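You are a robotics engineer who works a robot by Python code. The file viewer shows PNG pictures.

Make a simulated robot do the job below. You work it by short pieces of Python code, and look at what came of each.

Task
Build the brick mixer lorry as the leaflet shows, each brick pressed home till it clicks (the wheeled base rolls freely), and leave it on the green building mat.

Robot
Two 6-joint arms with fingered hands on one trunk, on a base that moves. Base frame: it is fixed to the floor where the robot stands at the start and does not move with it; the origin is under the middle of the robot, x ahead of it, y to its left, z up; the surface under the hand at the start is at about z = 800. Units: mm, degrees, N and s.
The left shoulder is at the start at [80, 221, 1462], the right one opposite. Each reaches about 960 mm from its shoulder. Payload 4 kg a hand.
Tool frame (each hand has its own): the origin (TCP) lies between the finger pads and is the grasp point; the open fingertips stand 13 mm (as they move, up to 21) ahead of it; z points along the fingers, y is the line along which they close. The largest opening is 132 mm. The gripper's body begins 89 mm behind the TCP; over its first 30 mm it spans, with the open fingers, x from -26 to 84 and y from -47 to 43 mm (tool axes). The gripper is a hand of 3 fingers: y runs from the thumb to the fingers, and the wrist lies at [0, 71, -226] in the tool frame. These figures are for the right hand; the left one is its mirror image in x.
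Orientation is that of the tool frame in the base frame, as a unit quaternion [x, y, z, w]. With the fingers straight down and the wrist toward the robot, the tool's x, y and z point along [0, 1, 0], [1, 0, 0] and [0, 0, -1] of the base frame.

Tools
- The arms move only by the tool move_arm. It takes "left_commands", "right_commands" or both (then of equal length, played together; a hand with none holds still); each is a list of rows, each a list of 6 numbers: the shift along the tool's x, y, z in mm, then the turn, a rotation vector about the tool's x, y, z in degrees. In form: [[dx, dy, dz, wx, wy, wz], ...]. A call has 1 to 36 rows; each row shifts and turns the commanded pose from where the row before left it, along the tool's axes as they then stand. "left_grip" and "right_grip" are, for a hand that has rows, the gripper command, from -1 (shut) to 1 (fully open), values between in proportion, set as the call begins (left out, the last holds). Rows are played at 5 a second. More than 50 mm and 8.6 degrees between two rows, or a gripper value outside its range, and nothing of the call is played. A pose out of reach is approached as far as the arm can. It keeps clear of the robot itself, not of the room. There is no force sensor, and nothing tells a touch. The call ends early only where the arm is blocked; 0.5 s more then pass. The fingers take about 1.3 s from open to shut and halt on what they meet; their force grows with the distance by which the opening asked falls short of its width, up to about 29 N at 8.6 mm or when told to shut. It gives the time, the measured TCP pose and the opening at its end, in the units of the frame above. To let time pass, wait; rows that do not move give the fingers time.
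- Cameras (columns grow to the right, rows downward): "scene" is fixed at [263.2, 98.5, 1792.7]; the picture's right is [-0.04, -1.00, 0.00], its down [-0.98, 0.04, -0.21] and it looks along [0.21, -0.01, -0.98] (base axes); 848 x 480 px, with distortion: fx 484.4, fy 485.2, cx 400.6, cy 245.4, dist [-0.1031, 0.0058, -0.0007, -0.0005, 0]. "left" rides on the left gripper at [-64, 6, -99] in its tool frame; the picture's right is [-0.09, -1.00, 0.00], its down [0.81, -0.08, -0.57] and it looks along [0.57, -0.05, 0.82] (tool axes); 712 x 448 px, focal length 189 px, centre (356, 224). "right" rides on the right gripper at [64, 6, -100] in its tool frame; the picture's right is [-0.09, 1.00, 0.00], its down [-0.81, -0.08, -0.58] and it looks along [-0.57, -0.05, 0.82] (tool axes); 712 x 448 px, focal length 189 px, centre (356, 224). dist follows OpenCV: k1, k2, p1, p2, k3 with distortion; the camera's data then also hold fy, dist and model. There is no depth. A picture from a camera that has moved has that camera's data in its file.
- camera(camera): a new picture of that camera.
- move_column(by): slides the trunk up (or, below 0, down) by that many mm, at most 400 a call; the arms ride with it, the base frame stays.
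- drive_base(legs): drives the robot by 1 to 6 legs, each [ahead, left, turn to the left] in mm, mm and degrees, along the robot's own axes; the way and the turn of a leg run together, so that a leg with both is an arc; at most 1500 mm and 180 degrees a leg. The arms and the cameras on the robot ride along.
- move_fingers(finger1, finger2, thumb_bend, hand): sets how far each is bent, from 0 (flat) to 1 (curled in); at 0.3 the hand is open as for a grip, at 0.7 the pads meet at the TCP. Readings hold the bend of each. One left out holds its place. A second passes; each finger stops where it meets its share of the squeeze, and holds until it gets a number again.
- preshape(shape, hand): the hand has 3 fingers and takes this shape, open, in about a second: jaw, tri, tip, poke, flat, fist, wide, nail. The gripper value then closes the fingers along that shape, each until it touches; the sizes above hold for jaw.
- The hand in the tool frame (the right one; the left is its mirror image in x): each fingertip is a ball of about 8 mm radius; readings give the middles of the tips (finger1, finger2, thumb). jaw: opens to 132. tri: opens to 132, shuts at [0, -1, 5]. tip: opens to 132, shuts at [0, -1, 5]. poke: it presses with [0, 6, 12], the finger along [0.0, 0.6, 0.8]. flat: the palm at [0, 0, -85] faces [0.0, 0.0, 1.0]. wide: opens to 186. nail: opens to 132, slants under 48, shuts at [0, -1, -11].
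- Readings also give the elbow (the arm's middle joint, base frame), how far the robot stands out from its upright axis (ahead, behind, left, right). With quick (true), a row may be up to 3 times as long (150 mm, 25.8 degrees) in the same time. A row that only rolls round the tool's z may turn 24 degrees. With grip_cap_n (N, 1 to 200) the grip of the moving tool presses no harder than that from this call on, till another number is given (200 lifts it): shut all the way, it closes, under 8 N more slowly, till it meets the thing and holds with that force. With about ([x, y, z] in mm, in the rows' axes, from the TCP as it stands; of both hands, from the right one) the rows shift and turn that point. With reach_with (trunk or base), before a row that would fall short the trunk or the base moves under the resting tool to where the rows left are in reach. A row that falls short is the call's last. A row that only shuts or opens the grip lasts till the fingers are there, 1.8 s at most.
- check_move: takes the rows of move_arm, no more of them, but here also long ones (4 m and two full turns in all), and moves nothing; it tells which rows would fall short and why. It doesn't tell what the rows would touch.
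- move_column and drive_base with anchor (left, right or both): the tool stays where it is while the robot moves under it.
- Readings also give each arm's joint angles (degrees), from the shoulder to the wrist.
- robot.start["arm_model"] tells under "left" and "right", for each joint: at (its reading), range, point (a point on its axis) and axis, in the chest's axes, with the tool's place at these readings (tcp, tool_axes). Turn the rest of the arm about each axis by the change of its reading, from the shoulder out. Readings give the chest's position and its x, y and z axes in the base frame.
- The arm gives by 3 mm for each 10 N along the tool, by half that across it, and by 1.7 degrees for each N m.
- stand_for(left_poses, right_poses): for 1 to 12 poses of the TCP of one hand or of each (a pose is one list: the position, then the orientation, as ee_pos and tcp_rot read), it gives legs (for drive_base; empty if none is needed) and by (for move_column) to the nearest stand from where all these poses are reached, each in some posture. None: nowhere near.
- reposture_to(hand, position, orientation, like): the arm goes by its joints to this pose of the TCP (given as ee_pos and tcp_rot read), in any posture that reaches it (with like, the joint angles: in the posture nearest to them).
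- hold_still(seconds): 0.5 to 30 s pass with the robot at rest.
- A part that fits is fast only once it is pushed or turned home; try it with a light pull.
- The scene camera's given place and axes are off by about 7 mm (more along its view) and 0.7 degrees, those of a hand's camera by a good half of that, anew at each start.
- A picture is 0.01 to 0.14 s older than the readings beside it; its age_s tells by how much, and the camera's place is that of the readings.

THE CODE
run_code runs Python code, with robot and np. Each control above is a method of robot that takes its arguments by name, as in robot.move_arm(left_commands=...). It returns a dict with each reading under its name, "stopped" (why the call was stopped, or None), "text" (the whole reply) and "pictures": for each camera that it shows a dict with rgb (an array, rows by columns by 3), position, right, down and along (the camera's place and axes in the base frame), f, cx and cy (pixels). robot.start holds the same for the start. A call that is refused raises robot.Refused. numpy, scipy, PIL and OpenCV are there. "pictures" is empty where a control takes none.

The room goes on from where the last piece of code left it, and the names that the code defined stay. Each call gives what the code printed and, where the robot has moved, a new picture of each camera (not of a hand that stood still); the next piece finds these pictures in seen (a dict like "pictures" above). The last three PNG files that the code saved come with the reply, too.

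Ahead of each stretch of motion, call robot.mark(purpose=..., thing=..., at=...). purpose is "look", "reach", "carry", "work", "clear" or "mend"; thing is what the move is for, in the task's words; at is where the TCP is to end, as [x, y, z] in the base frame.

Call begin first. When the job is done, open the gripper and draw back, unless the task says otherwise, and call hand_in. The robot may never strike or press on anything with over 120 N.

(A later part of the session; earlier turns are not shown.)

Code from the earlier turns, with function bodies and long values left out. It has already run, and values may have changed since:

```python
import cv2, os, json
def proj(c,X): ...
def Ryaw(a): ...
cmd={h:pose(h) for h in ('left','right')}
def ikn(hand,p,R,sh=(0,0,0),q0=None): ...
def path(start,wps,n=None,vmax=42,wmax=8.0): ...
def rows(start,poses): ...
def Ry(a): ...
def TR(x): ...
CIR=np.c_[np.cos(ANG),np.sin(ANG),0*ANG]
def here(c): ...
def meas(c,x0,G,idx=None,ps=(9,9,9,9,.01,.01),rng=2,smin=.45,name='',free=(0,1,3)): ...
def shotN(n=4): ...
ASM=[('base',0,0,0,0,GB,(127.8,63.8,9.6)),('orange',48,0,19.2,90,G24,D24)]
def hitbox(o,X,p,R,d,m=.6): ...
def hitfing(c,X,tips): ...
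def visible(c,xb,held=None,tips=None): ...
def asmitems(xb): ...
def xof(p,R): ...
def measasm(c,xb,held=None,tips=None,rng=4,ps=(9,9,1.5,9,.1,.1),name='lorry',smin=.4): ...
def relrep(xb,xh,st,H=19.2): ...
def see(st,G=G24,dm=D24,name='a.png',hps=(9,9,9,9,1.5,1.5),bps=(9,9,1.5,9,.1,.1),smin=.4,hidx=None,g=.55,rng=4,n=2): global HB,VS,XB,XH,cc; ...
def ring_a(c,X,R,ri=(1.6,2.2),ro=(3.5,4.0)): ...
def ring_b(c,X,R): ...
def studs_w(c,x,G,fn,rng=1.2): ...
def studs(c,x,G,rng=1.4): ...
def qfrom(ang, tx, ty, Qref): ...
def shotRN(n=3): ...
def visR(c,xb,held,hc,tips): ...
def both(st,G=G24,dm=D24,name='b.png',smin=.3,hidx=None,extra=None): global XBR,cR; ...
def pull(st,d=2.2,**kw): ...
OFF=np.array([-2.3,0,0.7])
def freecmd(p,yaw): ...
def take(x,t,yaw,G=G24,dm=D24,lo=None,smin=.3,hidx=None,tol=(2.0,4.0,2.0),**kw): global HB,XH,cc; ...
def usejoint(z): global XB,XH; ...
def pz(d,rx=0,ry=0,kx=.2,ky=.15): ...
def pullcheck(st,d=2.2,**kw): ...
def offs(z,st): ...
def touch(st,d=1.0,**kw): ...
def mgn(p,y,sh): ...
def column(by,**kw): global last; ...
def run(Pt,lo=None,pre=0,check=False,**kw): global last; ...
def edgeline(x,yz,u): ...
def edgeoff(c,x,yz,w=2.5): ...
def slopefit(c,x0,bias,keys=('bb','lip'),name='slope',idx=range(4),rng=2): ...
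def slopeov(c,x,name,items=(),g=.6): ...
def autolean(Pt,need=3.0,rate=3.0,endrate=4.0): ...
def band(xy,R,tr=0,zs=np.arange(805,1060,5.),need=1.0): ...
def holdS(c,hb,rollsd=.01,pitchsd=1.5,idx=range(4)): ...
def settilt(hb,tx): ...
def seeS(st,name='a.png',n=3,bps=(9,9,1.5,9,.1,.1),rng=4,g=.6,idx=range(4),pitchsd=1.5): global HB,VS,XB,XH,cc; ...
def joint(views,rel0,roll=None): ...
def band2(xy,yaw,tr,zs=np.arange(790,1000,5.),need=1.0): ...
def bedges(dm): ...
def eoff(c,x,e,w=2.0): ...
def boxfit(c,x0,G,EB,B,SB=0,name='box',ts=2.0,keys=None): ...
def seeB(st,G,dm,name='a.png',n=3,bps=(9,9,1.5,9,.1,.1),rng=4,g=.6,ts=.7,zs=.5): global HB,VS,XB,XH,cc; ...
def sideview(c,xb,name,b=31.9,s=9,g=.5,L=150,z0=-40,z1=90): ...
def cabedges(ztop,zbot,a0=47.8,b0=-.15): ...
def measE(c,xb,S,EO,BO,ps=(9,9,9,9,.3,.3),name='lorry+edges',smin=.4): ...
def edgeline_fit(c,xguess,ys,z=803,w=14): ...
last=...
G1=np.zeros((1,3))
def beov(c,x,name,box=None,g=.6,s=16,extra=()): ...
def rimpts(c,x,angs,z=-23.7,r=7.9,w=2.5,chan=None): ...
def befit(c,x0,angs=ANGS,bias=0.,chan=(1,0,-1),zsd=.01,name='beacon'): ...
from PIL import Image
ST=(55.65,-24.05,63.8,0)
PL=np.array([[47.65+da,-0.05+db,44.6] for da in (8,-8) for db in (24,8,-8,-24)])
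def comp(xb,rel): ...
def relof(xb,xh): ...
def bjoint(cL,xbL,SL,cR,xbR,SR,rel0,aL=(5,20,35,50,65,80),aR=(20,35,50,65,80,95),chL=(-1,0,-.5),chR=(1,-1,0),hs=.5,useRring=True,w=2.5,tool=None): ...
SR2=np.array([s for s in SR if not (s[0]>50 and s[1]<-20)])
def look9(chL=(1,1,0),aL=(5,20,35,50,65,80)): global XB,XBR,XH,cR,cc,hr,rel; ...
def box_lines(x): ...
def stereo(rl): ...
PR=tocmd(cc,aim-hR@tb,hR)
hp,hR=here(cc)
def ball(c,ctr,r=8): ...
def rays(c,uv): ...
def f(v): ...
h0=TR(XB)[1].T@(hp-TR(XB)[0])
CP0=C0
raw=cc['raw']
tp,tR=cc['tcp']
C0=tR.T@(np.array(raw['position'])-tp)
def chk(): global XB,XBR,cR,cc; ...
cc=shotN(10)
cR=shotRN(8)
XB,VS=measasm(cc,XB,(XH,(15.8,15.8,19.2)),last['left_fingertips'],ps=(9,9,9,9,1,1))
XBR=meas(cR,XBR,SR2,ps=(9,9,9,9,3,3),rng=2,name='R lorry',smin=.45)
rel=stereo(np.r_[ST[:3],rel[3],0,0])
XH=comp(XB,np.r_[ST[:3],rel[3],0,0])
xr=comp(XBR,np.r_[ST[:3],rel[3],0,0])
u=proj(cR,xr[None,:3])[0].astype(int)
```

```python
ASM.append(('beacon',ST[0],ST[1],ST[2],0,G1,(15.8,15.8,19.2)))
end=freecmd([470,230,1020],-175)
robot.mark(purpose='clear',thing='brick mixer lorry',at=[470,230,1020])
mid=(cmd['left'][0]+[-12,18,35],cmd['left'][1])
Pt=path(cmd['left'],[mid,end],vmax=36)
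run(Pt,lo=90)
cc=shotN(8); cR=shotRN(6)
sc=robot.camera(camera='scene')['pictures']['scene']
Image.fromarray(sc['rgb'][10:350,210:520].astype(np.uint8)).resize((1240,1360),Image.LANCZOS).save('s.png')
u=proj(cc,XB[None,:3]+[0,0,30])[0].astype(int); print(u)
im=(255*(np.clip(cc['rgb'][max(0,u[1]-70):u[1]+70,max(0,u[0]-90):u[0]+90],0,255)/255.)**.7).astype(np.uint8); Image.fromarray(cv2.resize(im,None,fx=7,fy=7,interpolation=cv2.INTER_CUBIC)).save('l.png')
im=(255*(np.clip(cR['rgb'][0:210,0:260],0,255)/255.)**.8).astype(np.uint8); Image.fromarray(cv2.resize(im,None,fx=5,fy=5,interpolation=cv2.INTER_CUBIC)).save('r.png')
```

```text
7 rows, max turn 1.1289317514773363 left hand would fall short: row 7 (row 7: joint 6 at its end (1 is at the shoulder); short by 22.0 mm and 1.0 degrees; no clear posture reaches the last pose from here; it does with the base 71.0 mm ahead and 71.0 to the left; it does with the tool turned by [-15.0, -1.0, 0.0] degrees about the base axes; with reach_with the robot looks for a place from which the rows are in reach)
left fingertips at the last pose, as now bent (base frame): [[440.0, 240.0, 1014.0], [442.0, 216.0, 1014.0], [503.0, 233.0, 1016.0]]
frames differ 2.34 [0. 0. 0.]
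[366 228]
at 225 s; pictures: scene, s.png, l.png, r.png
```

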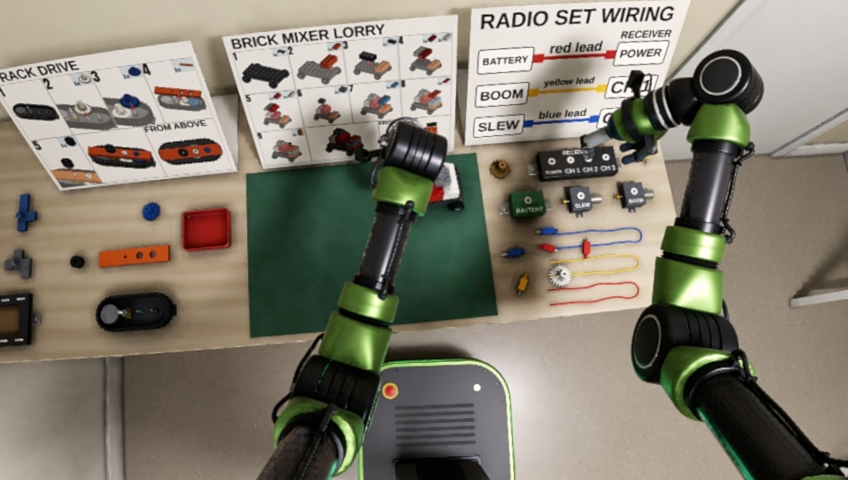

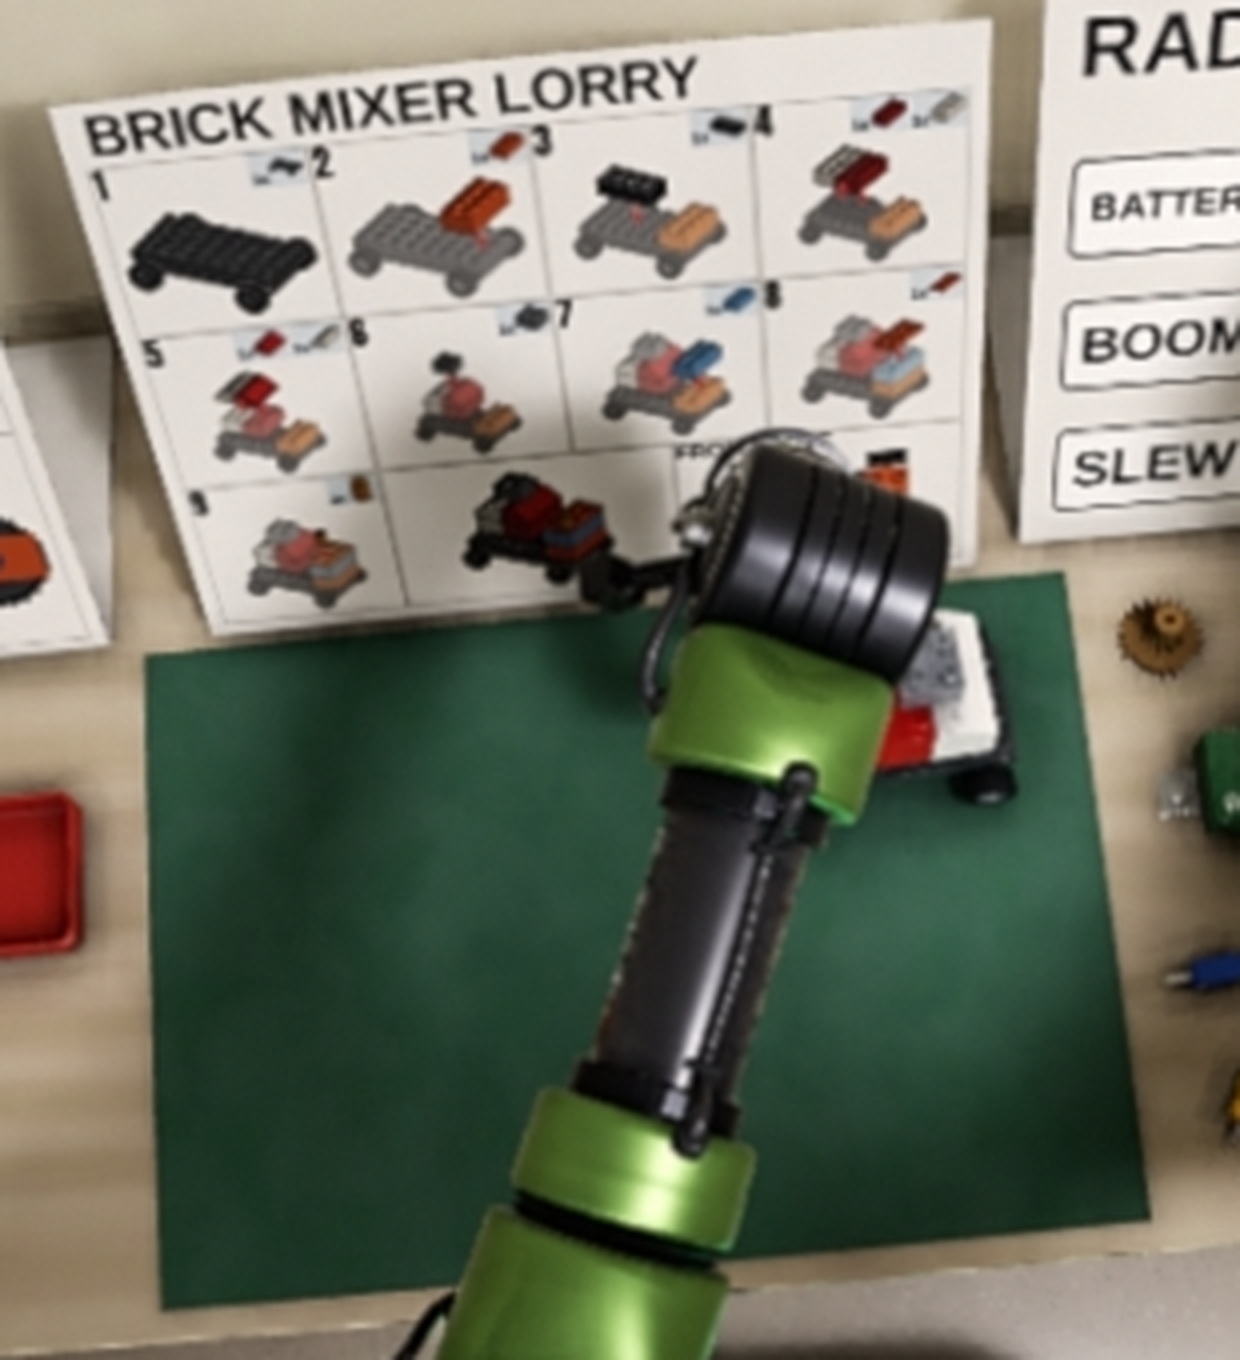

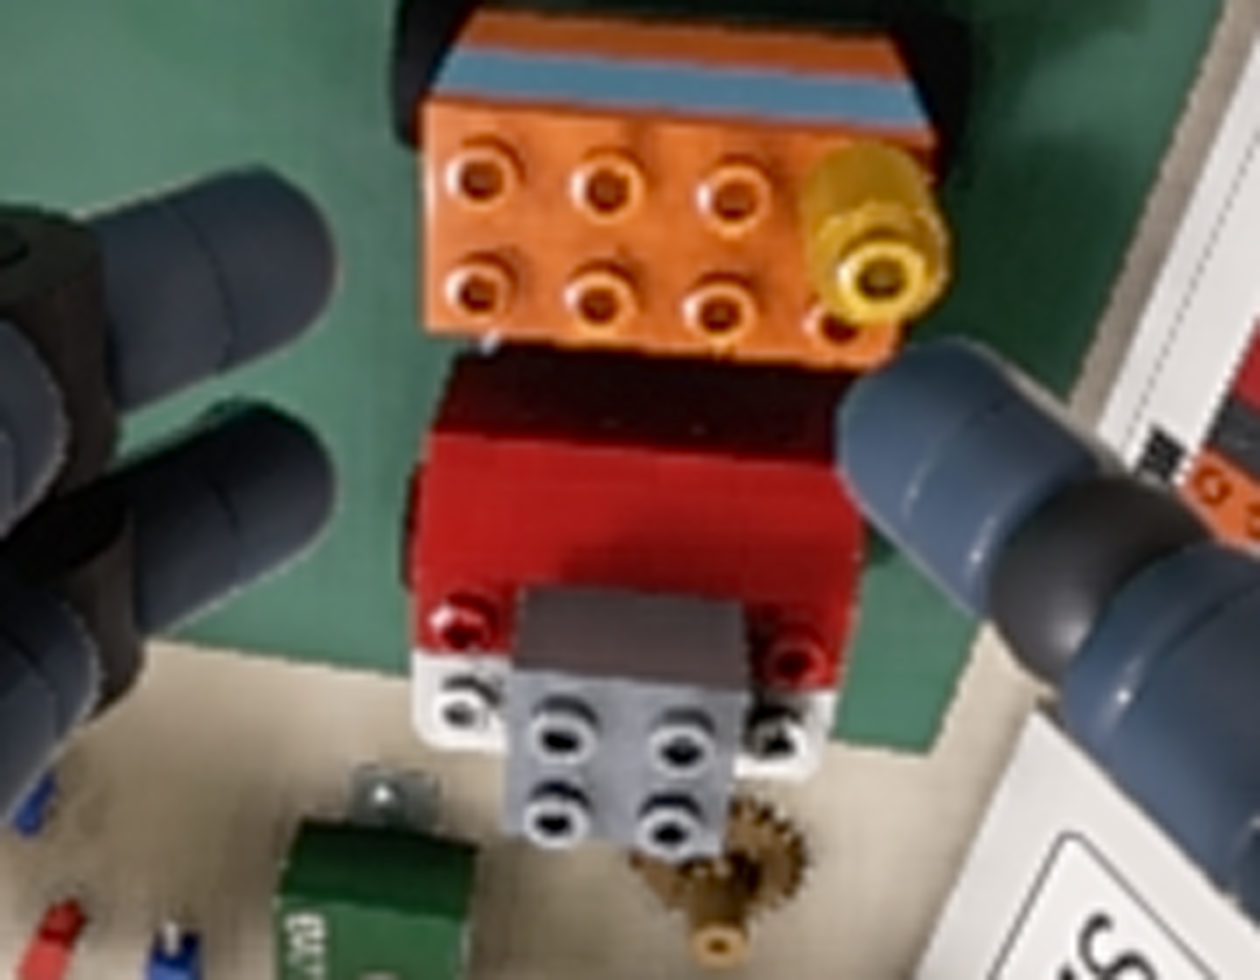

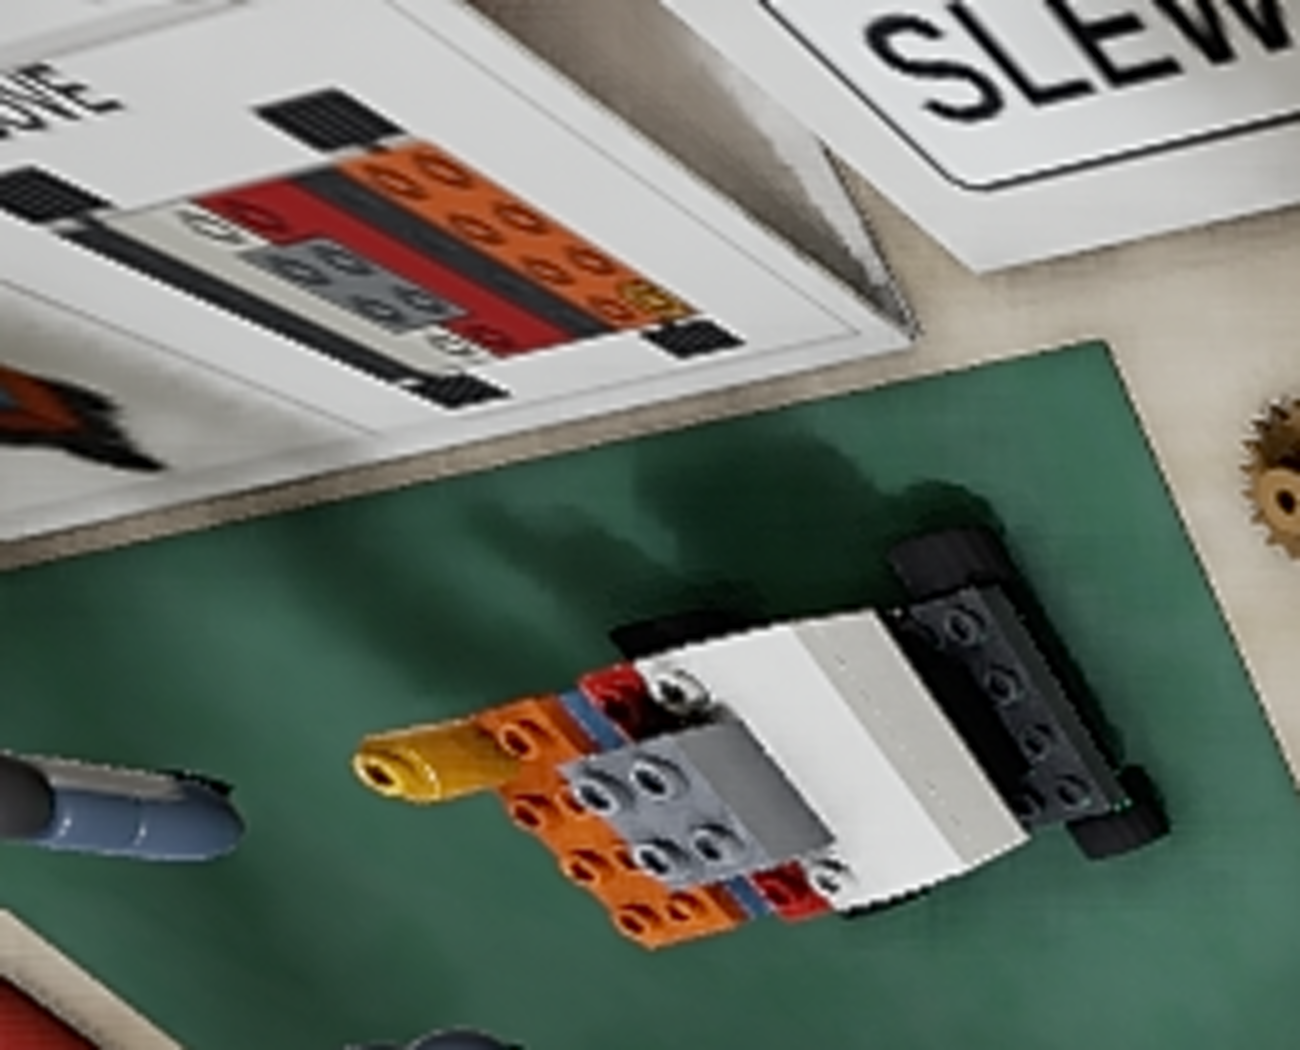

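```python
end=(np.array([490,230,1000.])-OFF,Ry(-8)@Ryaw(-175))
robot.mark(purpose='clear',thing='brick mixer lorry',at=[490,230,1000])
mid=(cmd['left'][0]+[-12,18,28],cmd['left'][1])
Pt=path(cmd['left'],[mid,end],vmax=36)
print(run(Pt,lo=90))
cc=shotN(8); cR=shotRN(6)
sc=robot.camera(camera='scene')['pictures']['scene']
a=Image.fromarray(robot.start['pictures']['scene']['rgb'].astype(np.uint8)); b=Image.fromarray(sc['rgb'].astype(np.uint8))
im=Image.new('RGB',(848,960)); im.paste(a,(0,0)); im.paste(b,(0,480)); im.resize((1484,1680),Image.LANCZOS).save('s.png')
u=proj(cc,XB[None,:3]+[0,0,30])[0].astype(int); print(u)
im=(255*(np.clip(cc['rgb'][max(0,u[1]-50):u[1]+50,max(0,u[0]-60):u[0]+60],0,255)/255.)**.7).astype(np.uint8); Image.fromarray(cv2.resize(im,None,fx=9,fy=9,interpolation=cv2.INTER_CUBIC)).save('l.png')
XBR=meas(cR,XBR,SR2,ps=(9,9,9,9,3,3),rng=2,name='R lorry',smin=.45)
```

```text
7 rows, max turn 2.8191062852572277 left hand would fall short: row 7 (row 7: joint 6 at its end (1 is at the shoulder); short by 11.0 mm and 1.0 degrees; no clear posture reaches the last pose from here; it does with the base 71.0 mm ahead and 71.0 to the left; it does with the tool turned by [1.0, -15.0, 0.0] degrees about the base axes; with reach_with the robot looks for a place from which the rows are in reach)
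left fingertips at the last pose, as now bent (base frame): [[461.0, 240.0, 990.0], [463.0, 216.0, 990.0], [523.0, 233.0, 1000.0]]
False
frames differ 5.74 [0. 0. 0.]
[366 228]
R lorry [599.33  12.26 839.17  97.52   0.59  -0.23] sd [0.11 0.33 0.28 0.07 0.09 0.08] n 18 score 0.79 rms 0.11
at 225 s; pictures: scene, s.png, l.png
```

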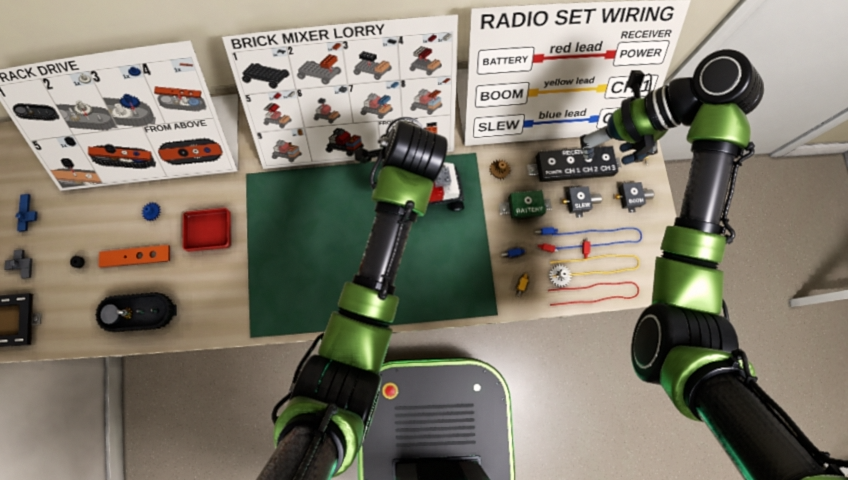

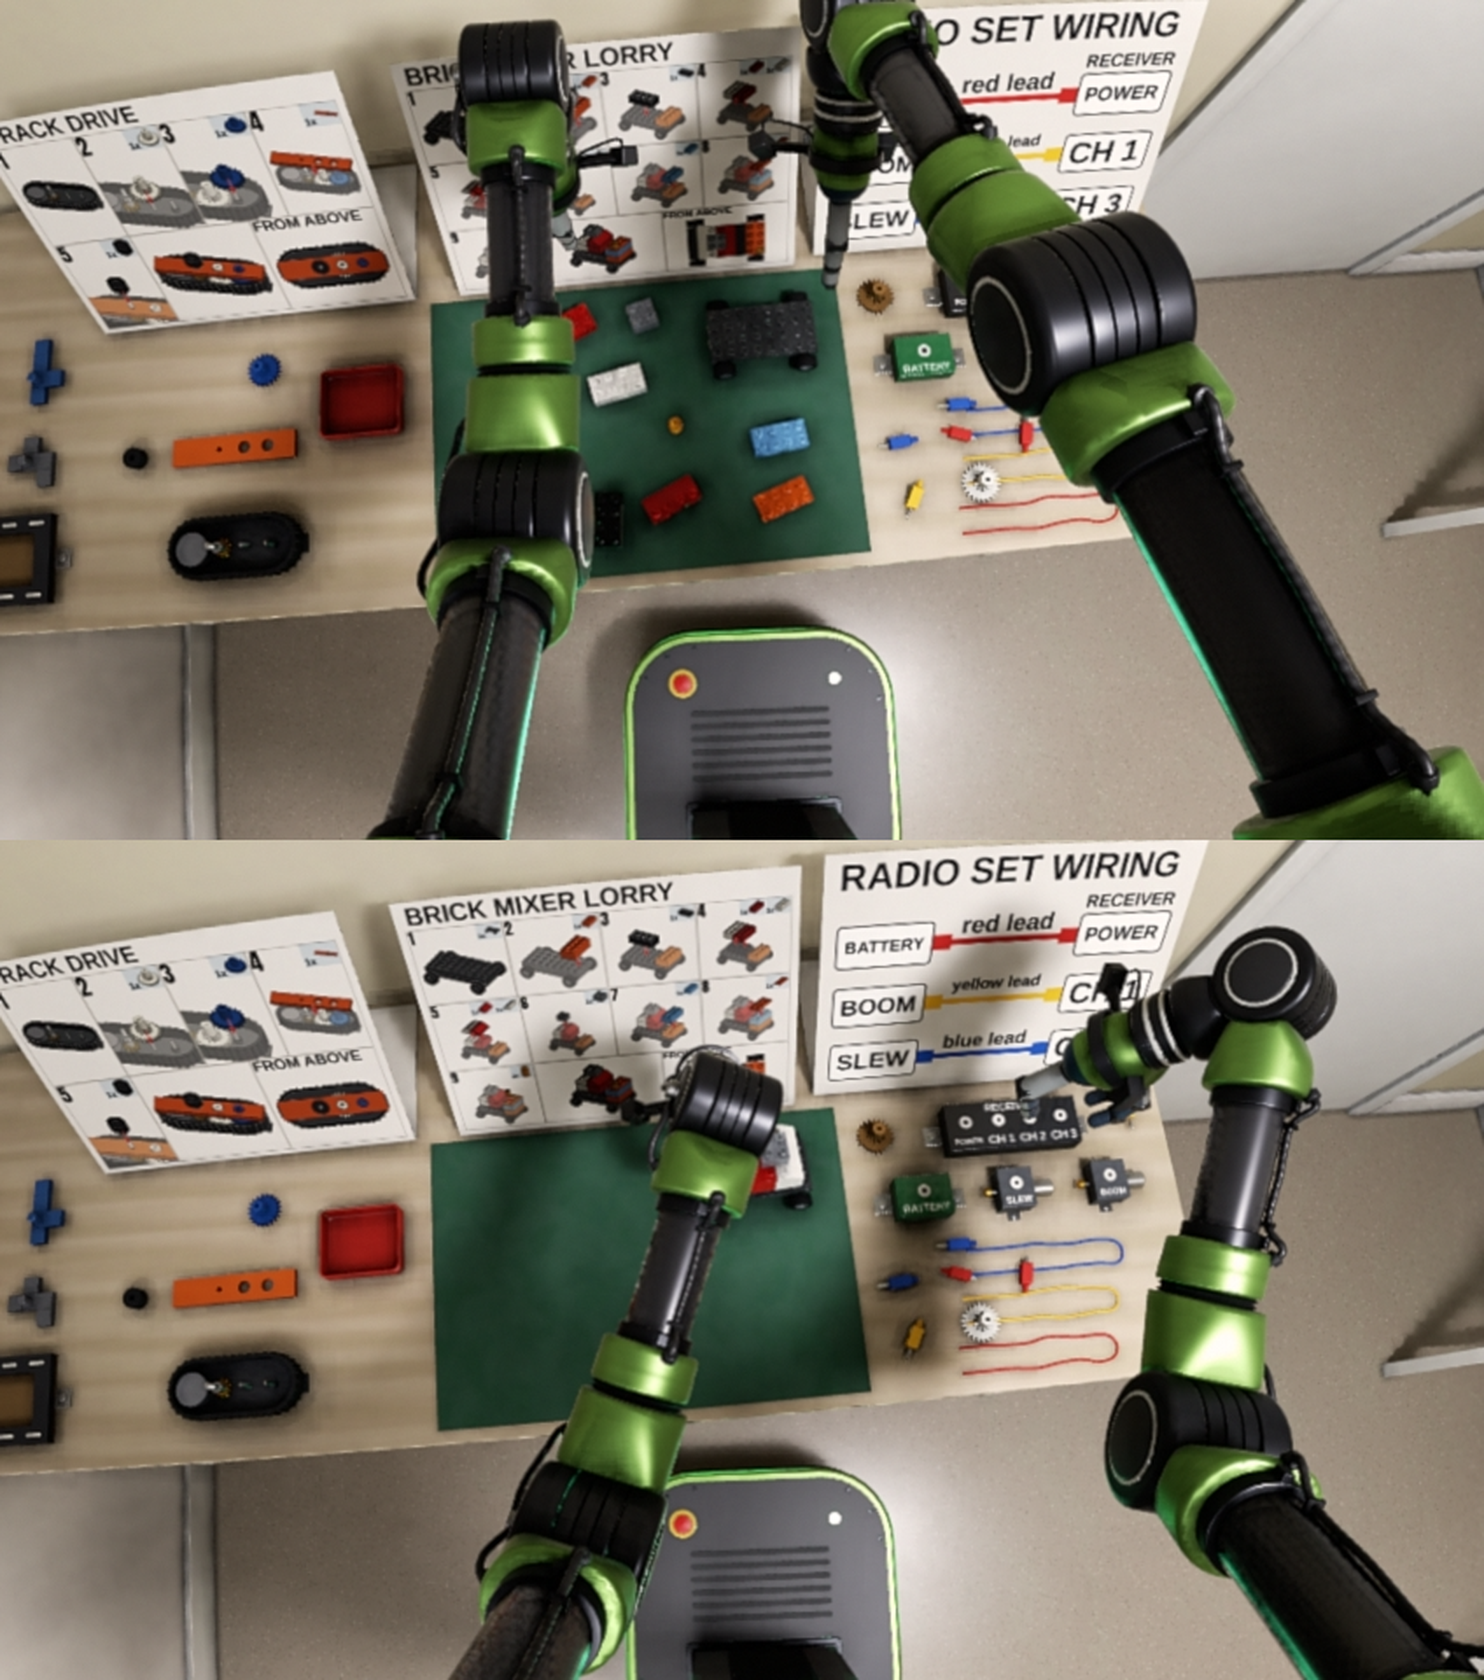

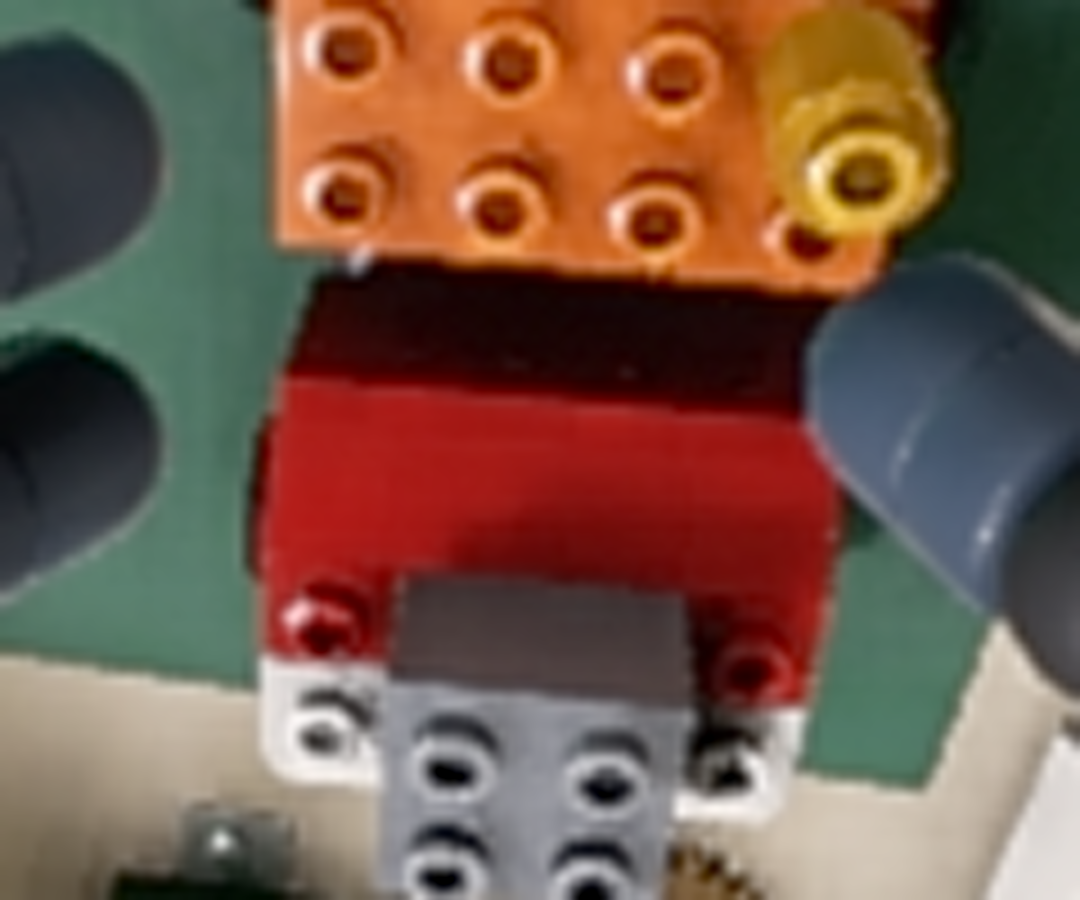

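```python
print(last['left_joint angles'])
good=None
for p_,ry_ in (([500,220,975],-12),([520,220,985],-10),([520,220,970],-8),([540,220,975],-5),([540,220,960],-5)):
    end=(np.array(p_,float)-OFF,Ry(ry_)@Ryaw(-175))
    mid=(cmd['left'][0]+[-8,22,18],cmd['left'][1])
    Pt=path(cmd['left'],[mid,end],vmax=34)
    t=robot.check_move(left_commands=rows(cmd['left'],Pt))['text']; print(p_,ry_,t[:110])
    q=np.array(last['left_joint angles'],float)
    for p,R in Pt: q,e,mg=ikn('left',p+OFF,R,q0=q)
    print('   ',q.round(0))
    if 'every row' in t and good is None: good=(p_,Pt)
print(good and good[0])
```

```text
[-18.9, 15.0, 0.0, 82.2, -15.9, -65.8, -154.2]
[500, 220, 975] -12 every row is in reach
left fingertips at the last pose, as now bent (base frame): [[472.0, 230.0, 963.0], [474
    [  -1.  -11.    0.  113.   -5.  -50. -172.]
[520, 220, 985] -10 every row is in reach
left fingertips at the last pose, as now bent (base frame): [[492.0, 230.0, 974.0], [493
    [  -1.   -7.    0.  111.   -5.  -54. -173.]
[520, 220, 970] -8 every row is in reach
left fingertips at the last pose, as now bent (base frame): [[491.0, 230.0, 960.0], [493
    [  -1.   -6.    0.  108.   -5.  -55. -173.]
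[540, 220, 975] -5 every row is in reach
left fingertips at the last pose, as now bent (base frame): [[511.0, 230.0, 967.0], [513
    [  -1.   -1.    0.  105.   -4.  -59. -173.]
[540, 220, 960] -5 every row is in reach
left fingertips at the last pose, as now bent (base frame): [[511.0, 230.0, 952.0], [513
    [  -1.   -1.    0.  102.   -5.  -56. -173.]
[500, 220, 975]
at 225 s; pictures: scene
```

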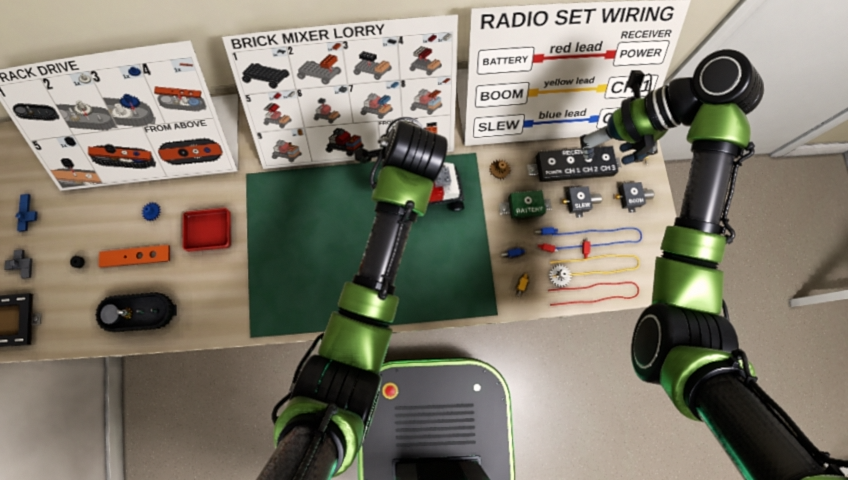

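```python
robot.mark(purpose='clear',thing='brick mixer lorry',at=[float(v) for v in good[0]])
print(run(good[1],lo=90))
cc=shotN(8); cR=shotRN(6)
sc=robot.camera(camera='scene')['pictures']['scene']
Image.fromarray(sc['rgb'][100:260,330:520].astype(np.uint8)).resize((1330,1120),Image.LANCZOS).save('s.png')
u=proj(cc,XB[None,:3]+[0,0,30])[0].astype(int); print(u)
im=(255*(np.clip(cc['rgb'][max(0,u[1]-50):u[1]+50,max(0,u[0]-60):u[0]+60],0,255)/255.)**.7).astype(np.uint8); Image.fromarray(cv2.resize(im,None,fx=9,fy=9,interpolation=cv2.INTER_CUBIC)).save('l.png')
XBR=meas(cR,XBR,SR2,ps=(9,9,9,9,3,3),rng=2,name='R lorry',smin=.45)
xr=comp(XBR,np.r_[ST[:3],0,0,0]); print('beacon ring off by px',studs(cR,xr,G1)[0]-proj(cR,xr[None,:3]))
```

```text
left t 226.8 pos [501.3 219.9 975.7] yaw -175.2 err [-1.  -0.1  1.4] [ 0.07 -0.03 -0.35] open 90.7 tips [[-12.2, 52.9, 5.2], [12.4, 53.0, 5.8], [0.7, -53.6, 4.1]] stopped None chest [3.5, -1.2, 1524.2]
True
frames differ 1.1 [0. 0. 0.]
[378 279]
R lorry [599.44  12.14 839.15  97.48   0.67  -0.15] sd [0.11 0.35 0.28 0.07 0.09 0.09] n 18 score 0.79 rms 0.12
beacon ring off by px [[0.04 0.01]]
at 227 s; pictures: scene, left, s.png, l.png
```

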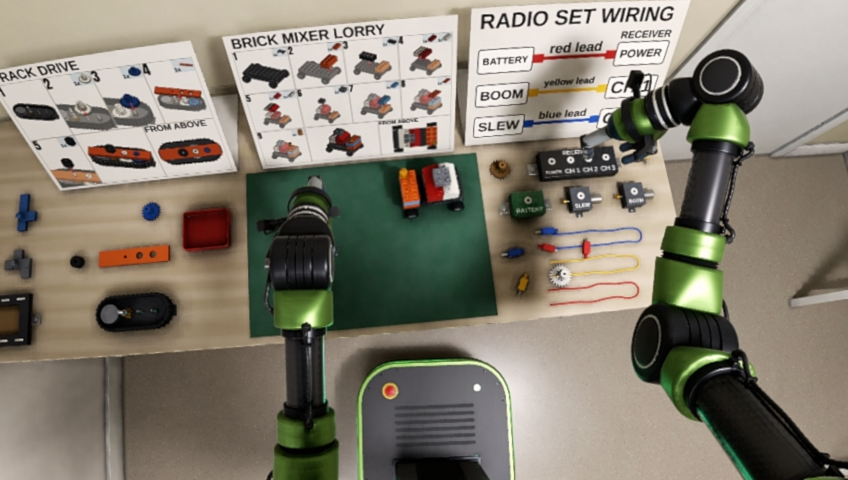

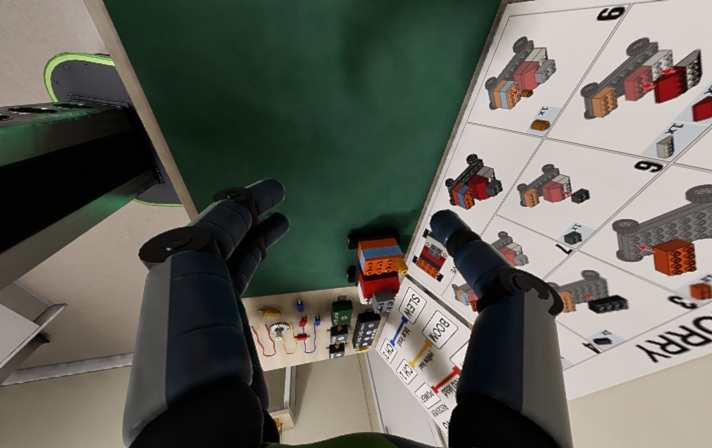

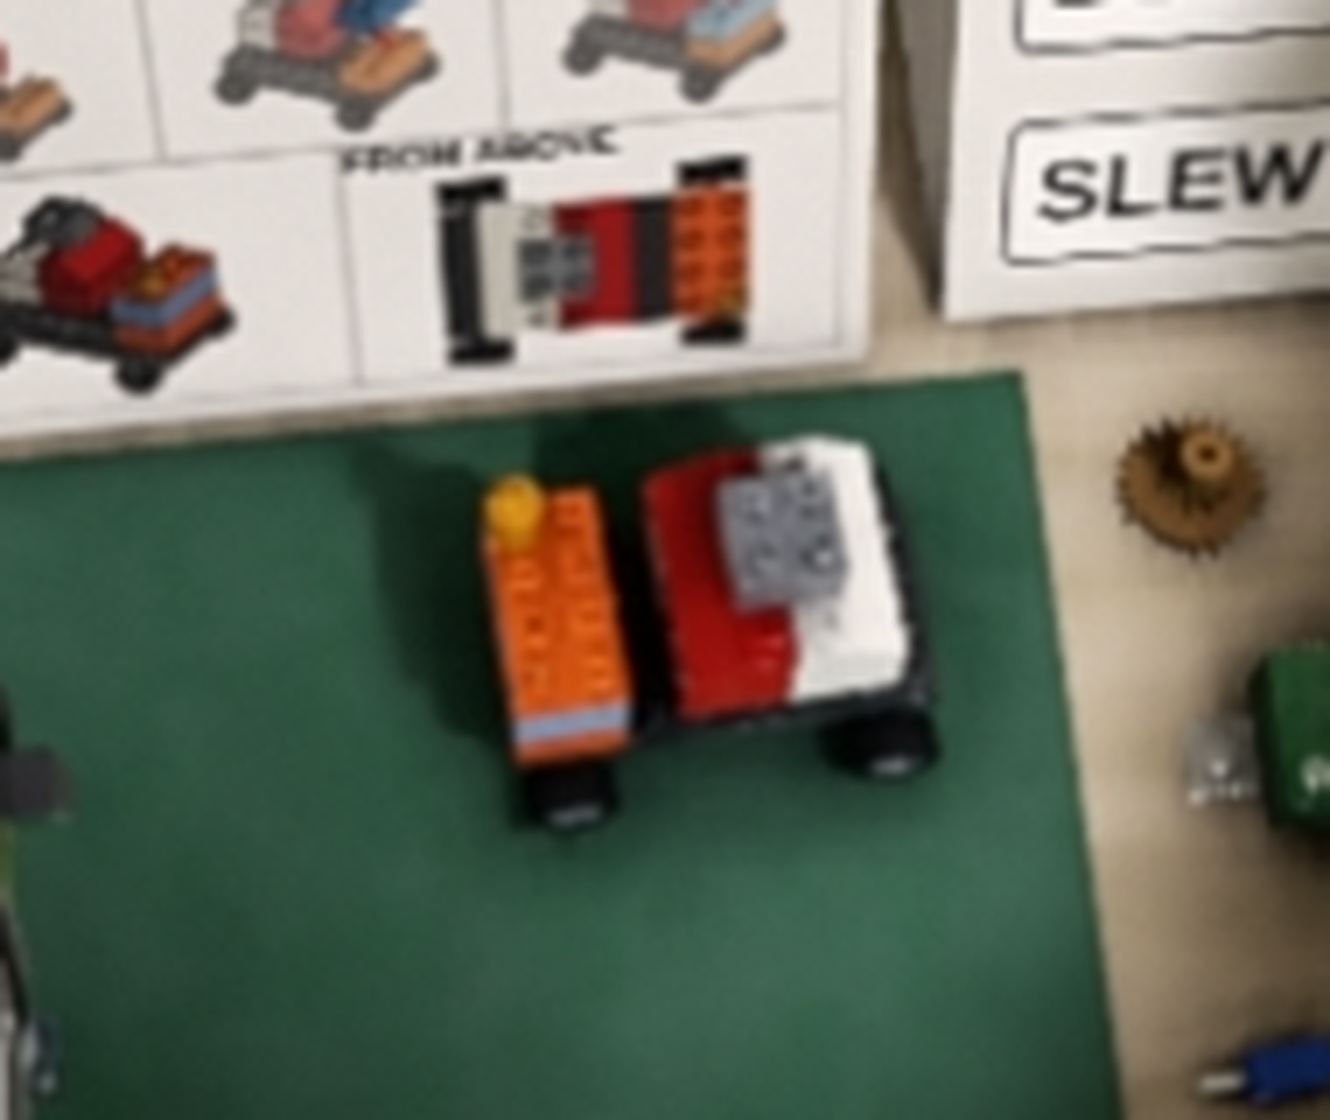

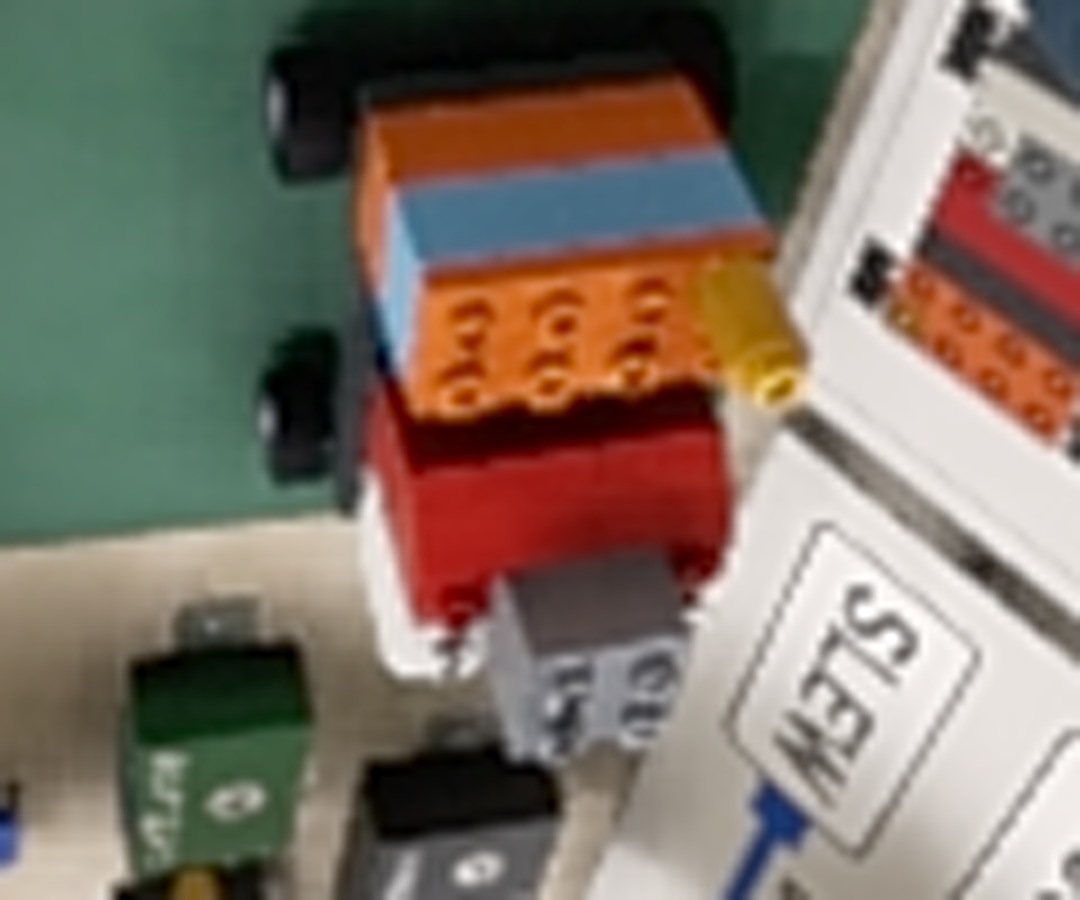

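Request:
hand_in()

```text
Handed in.
```

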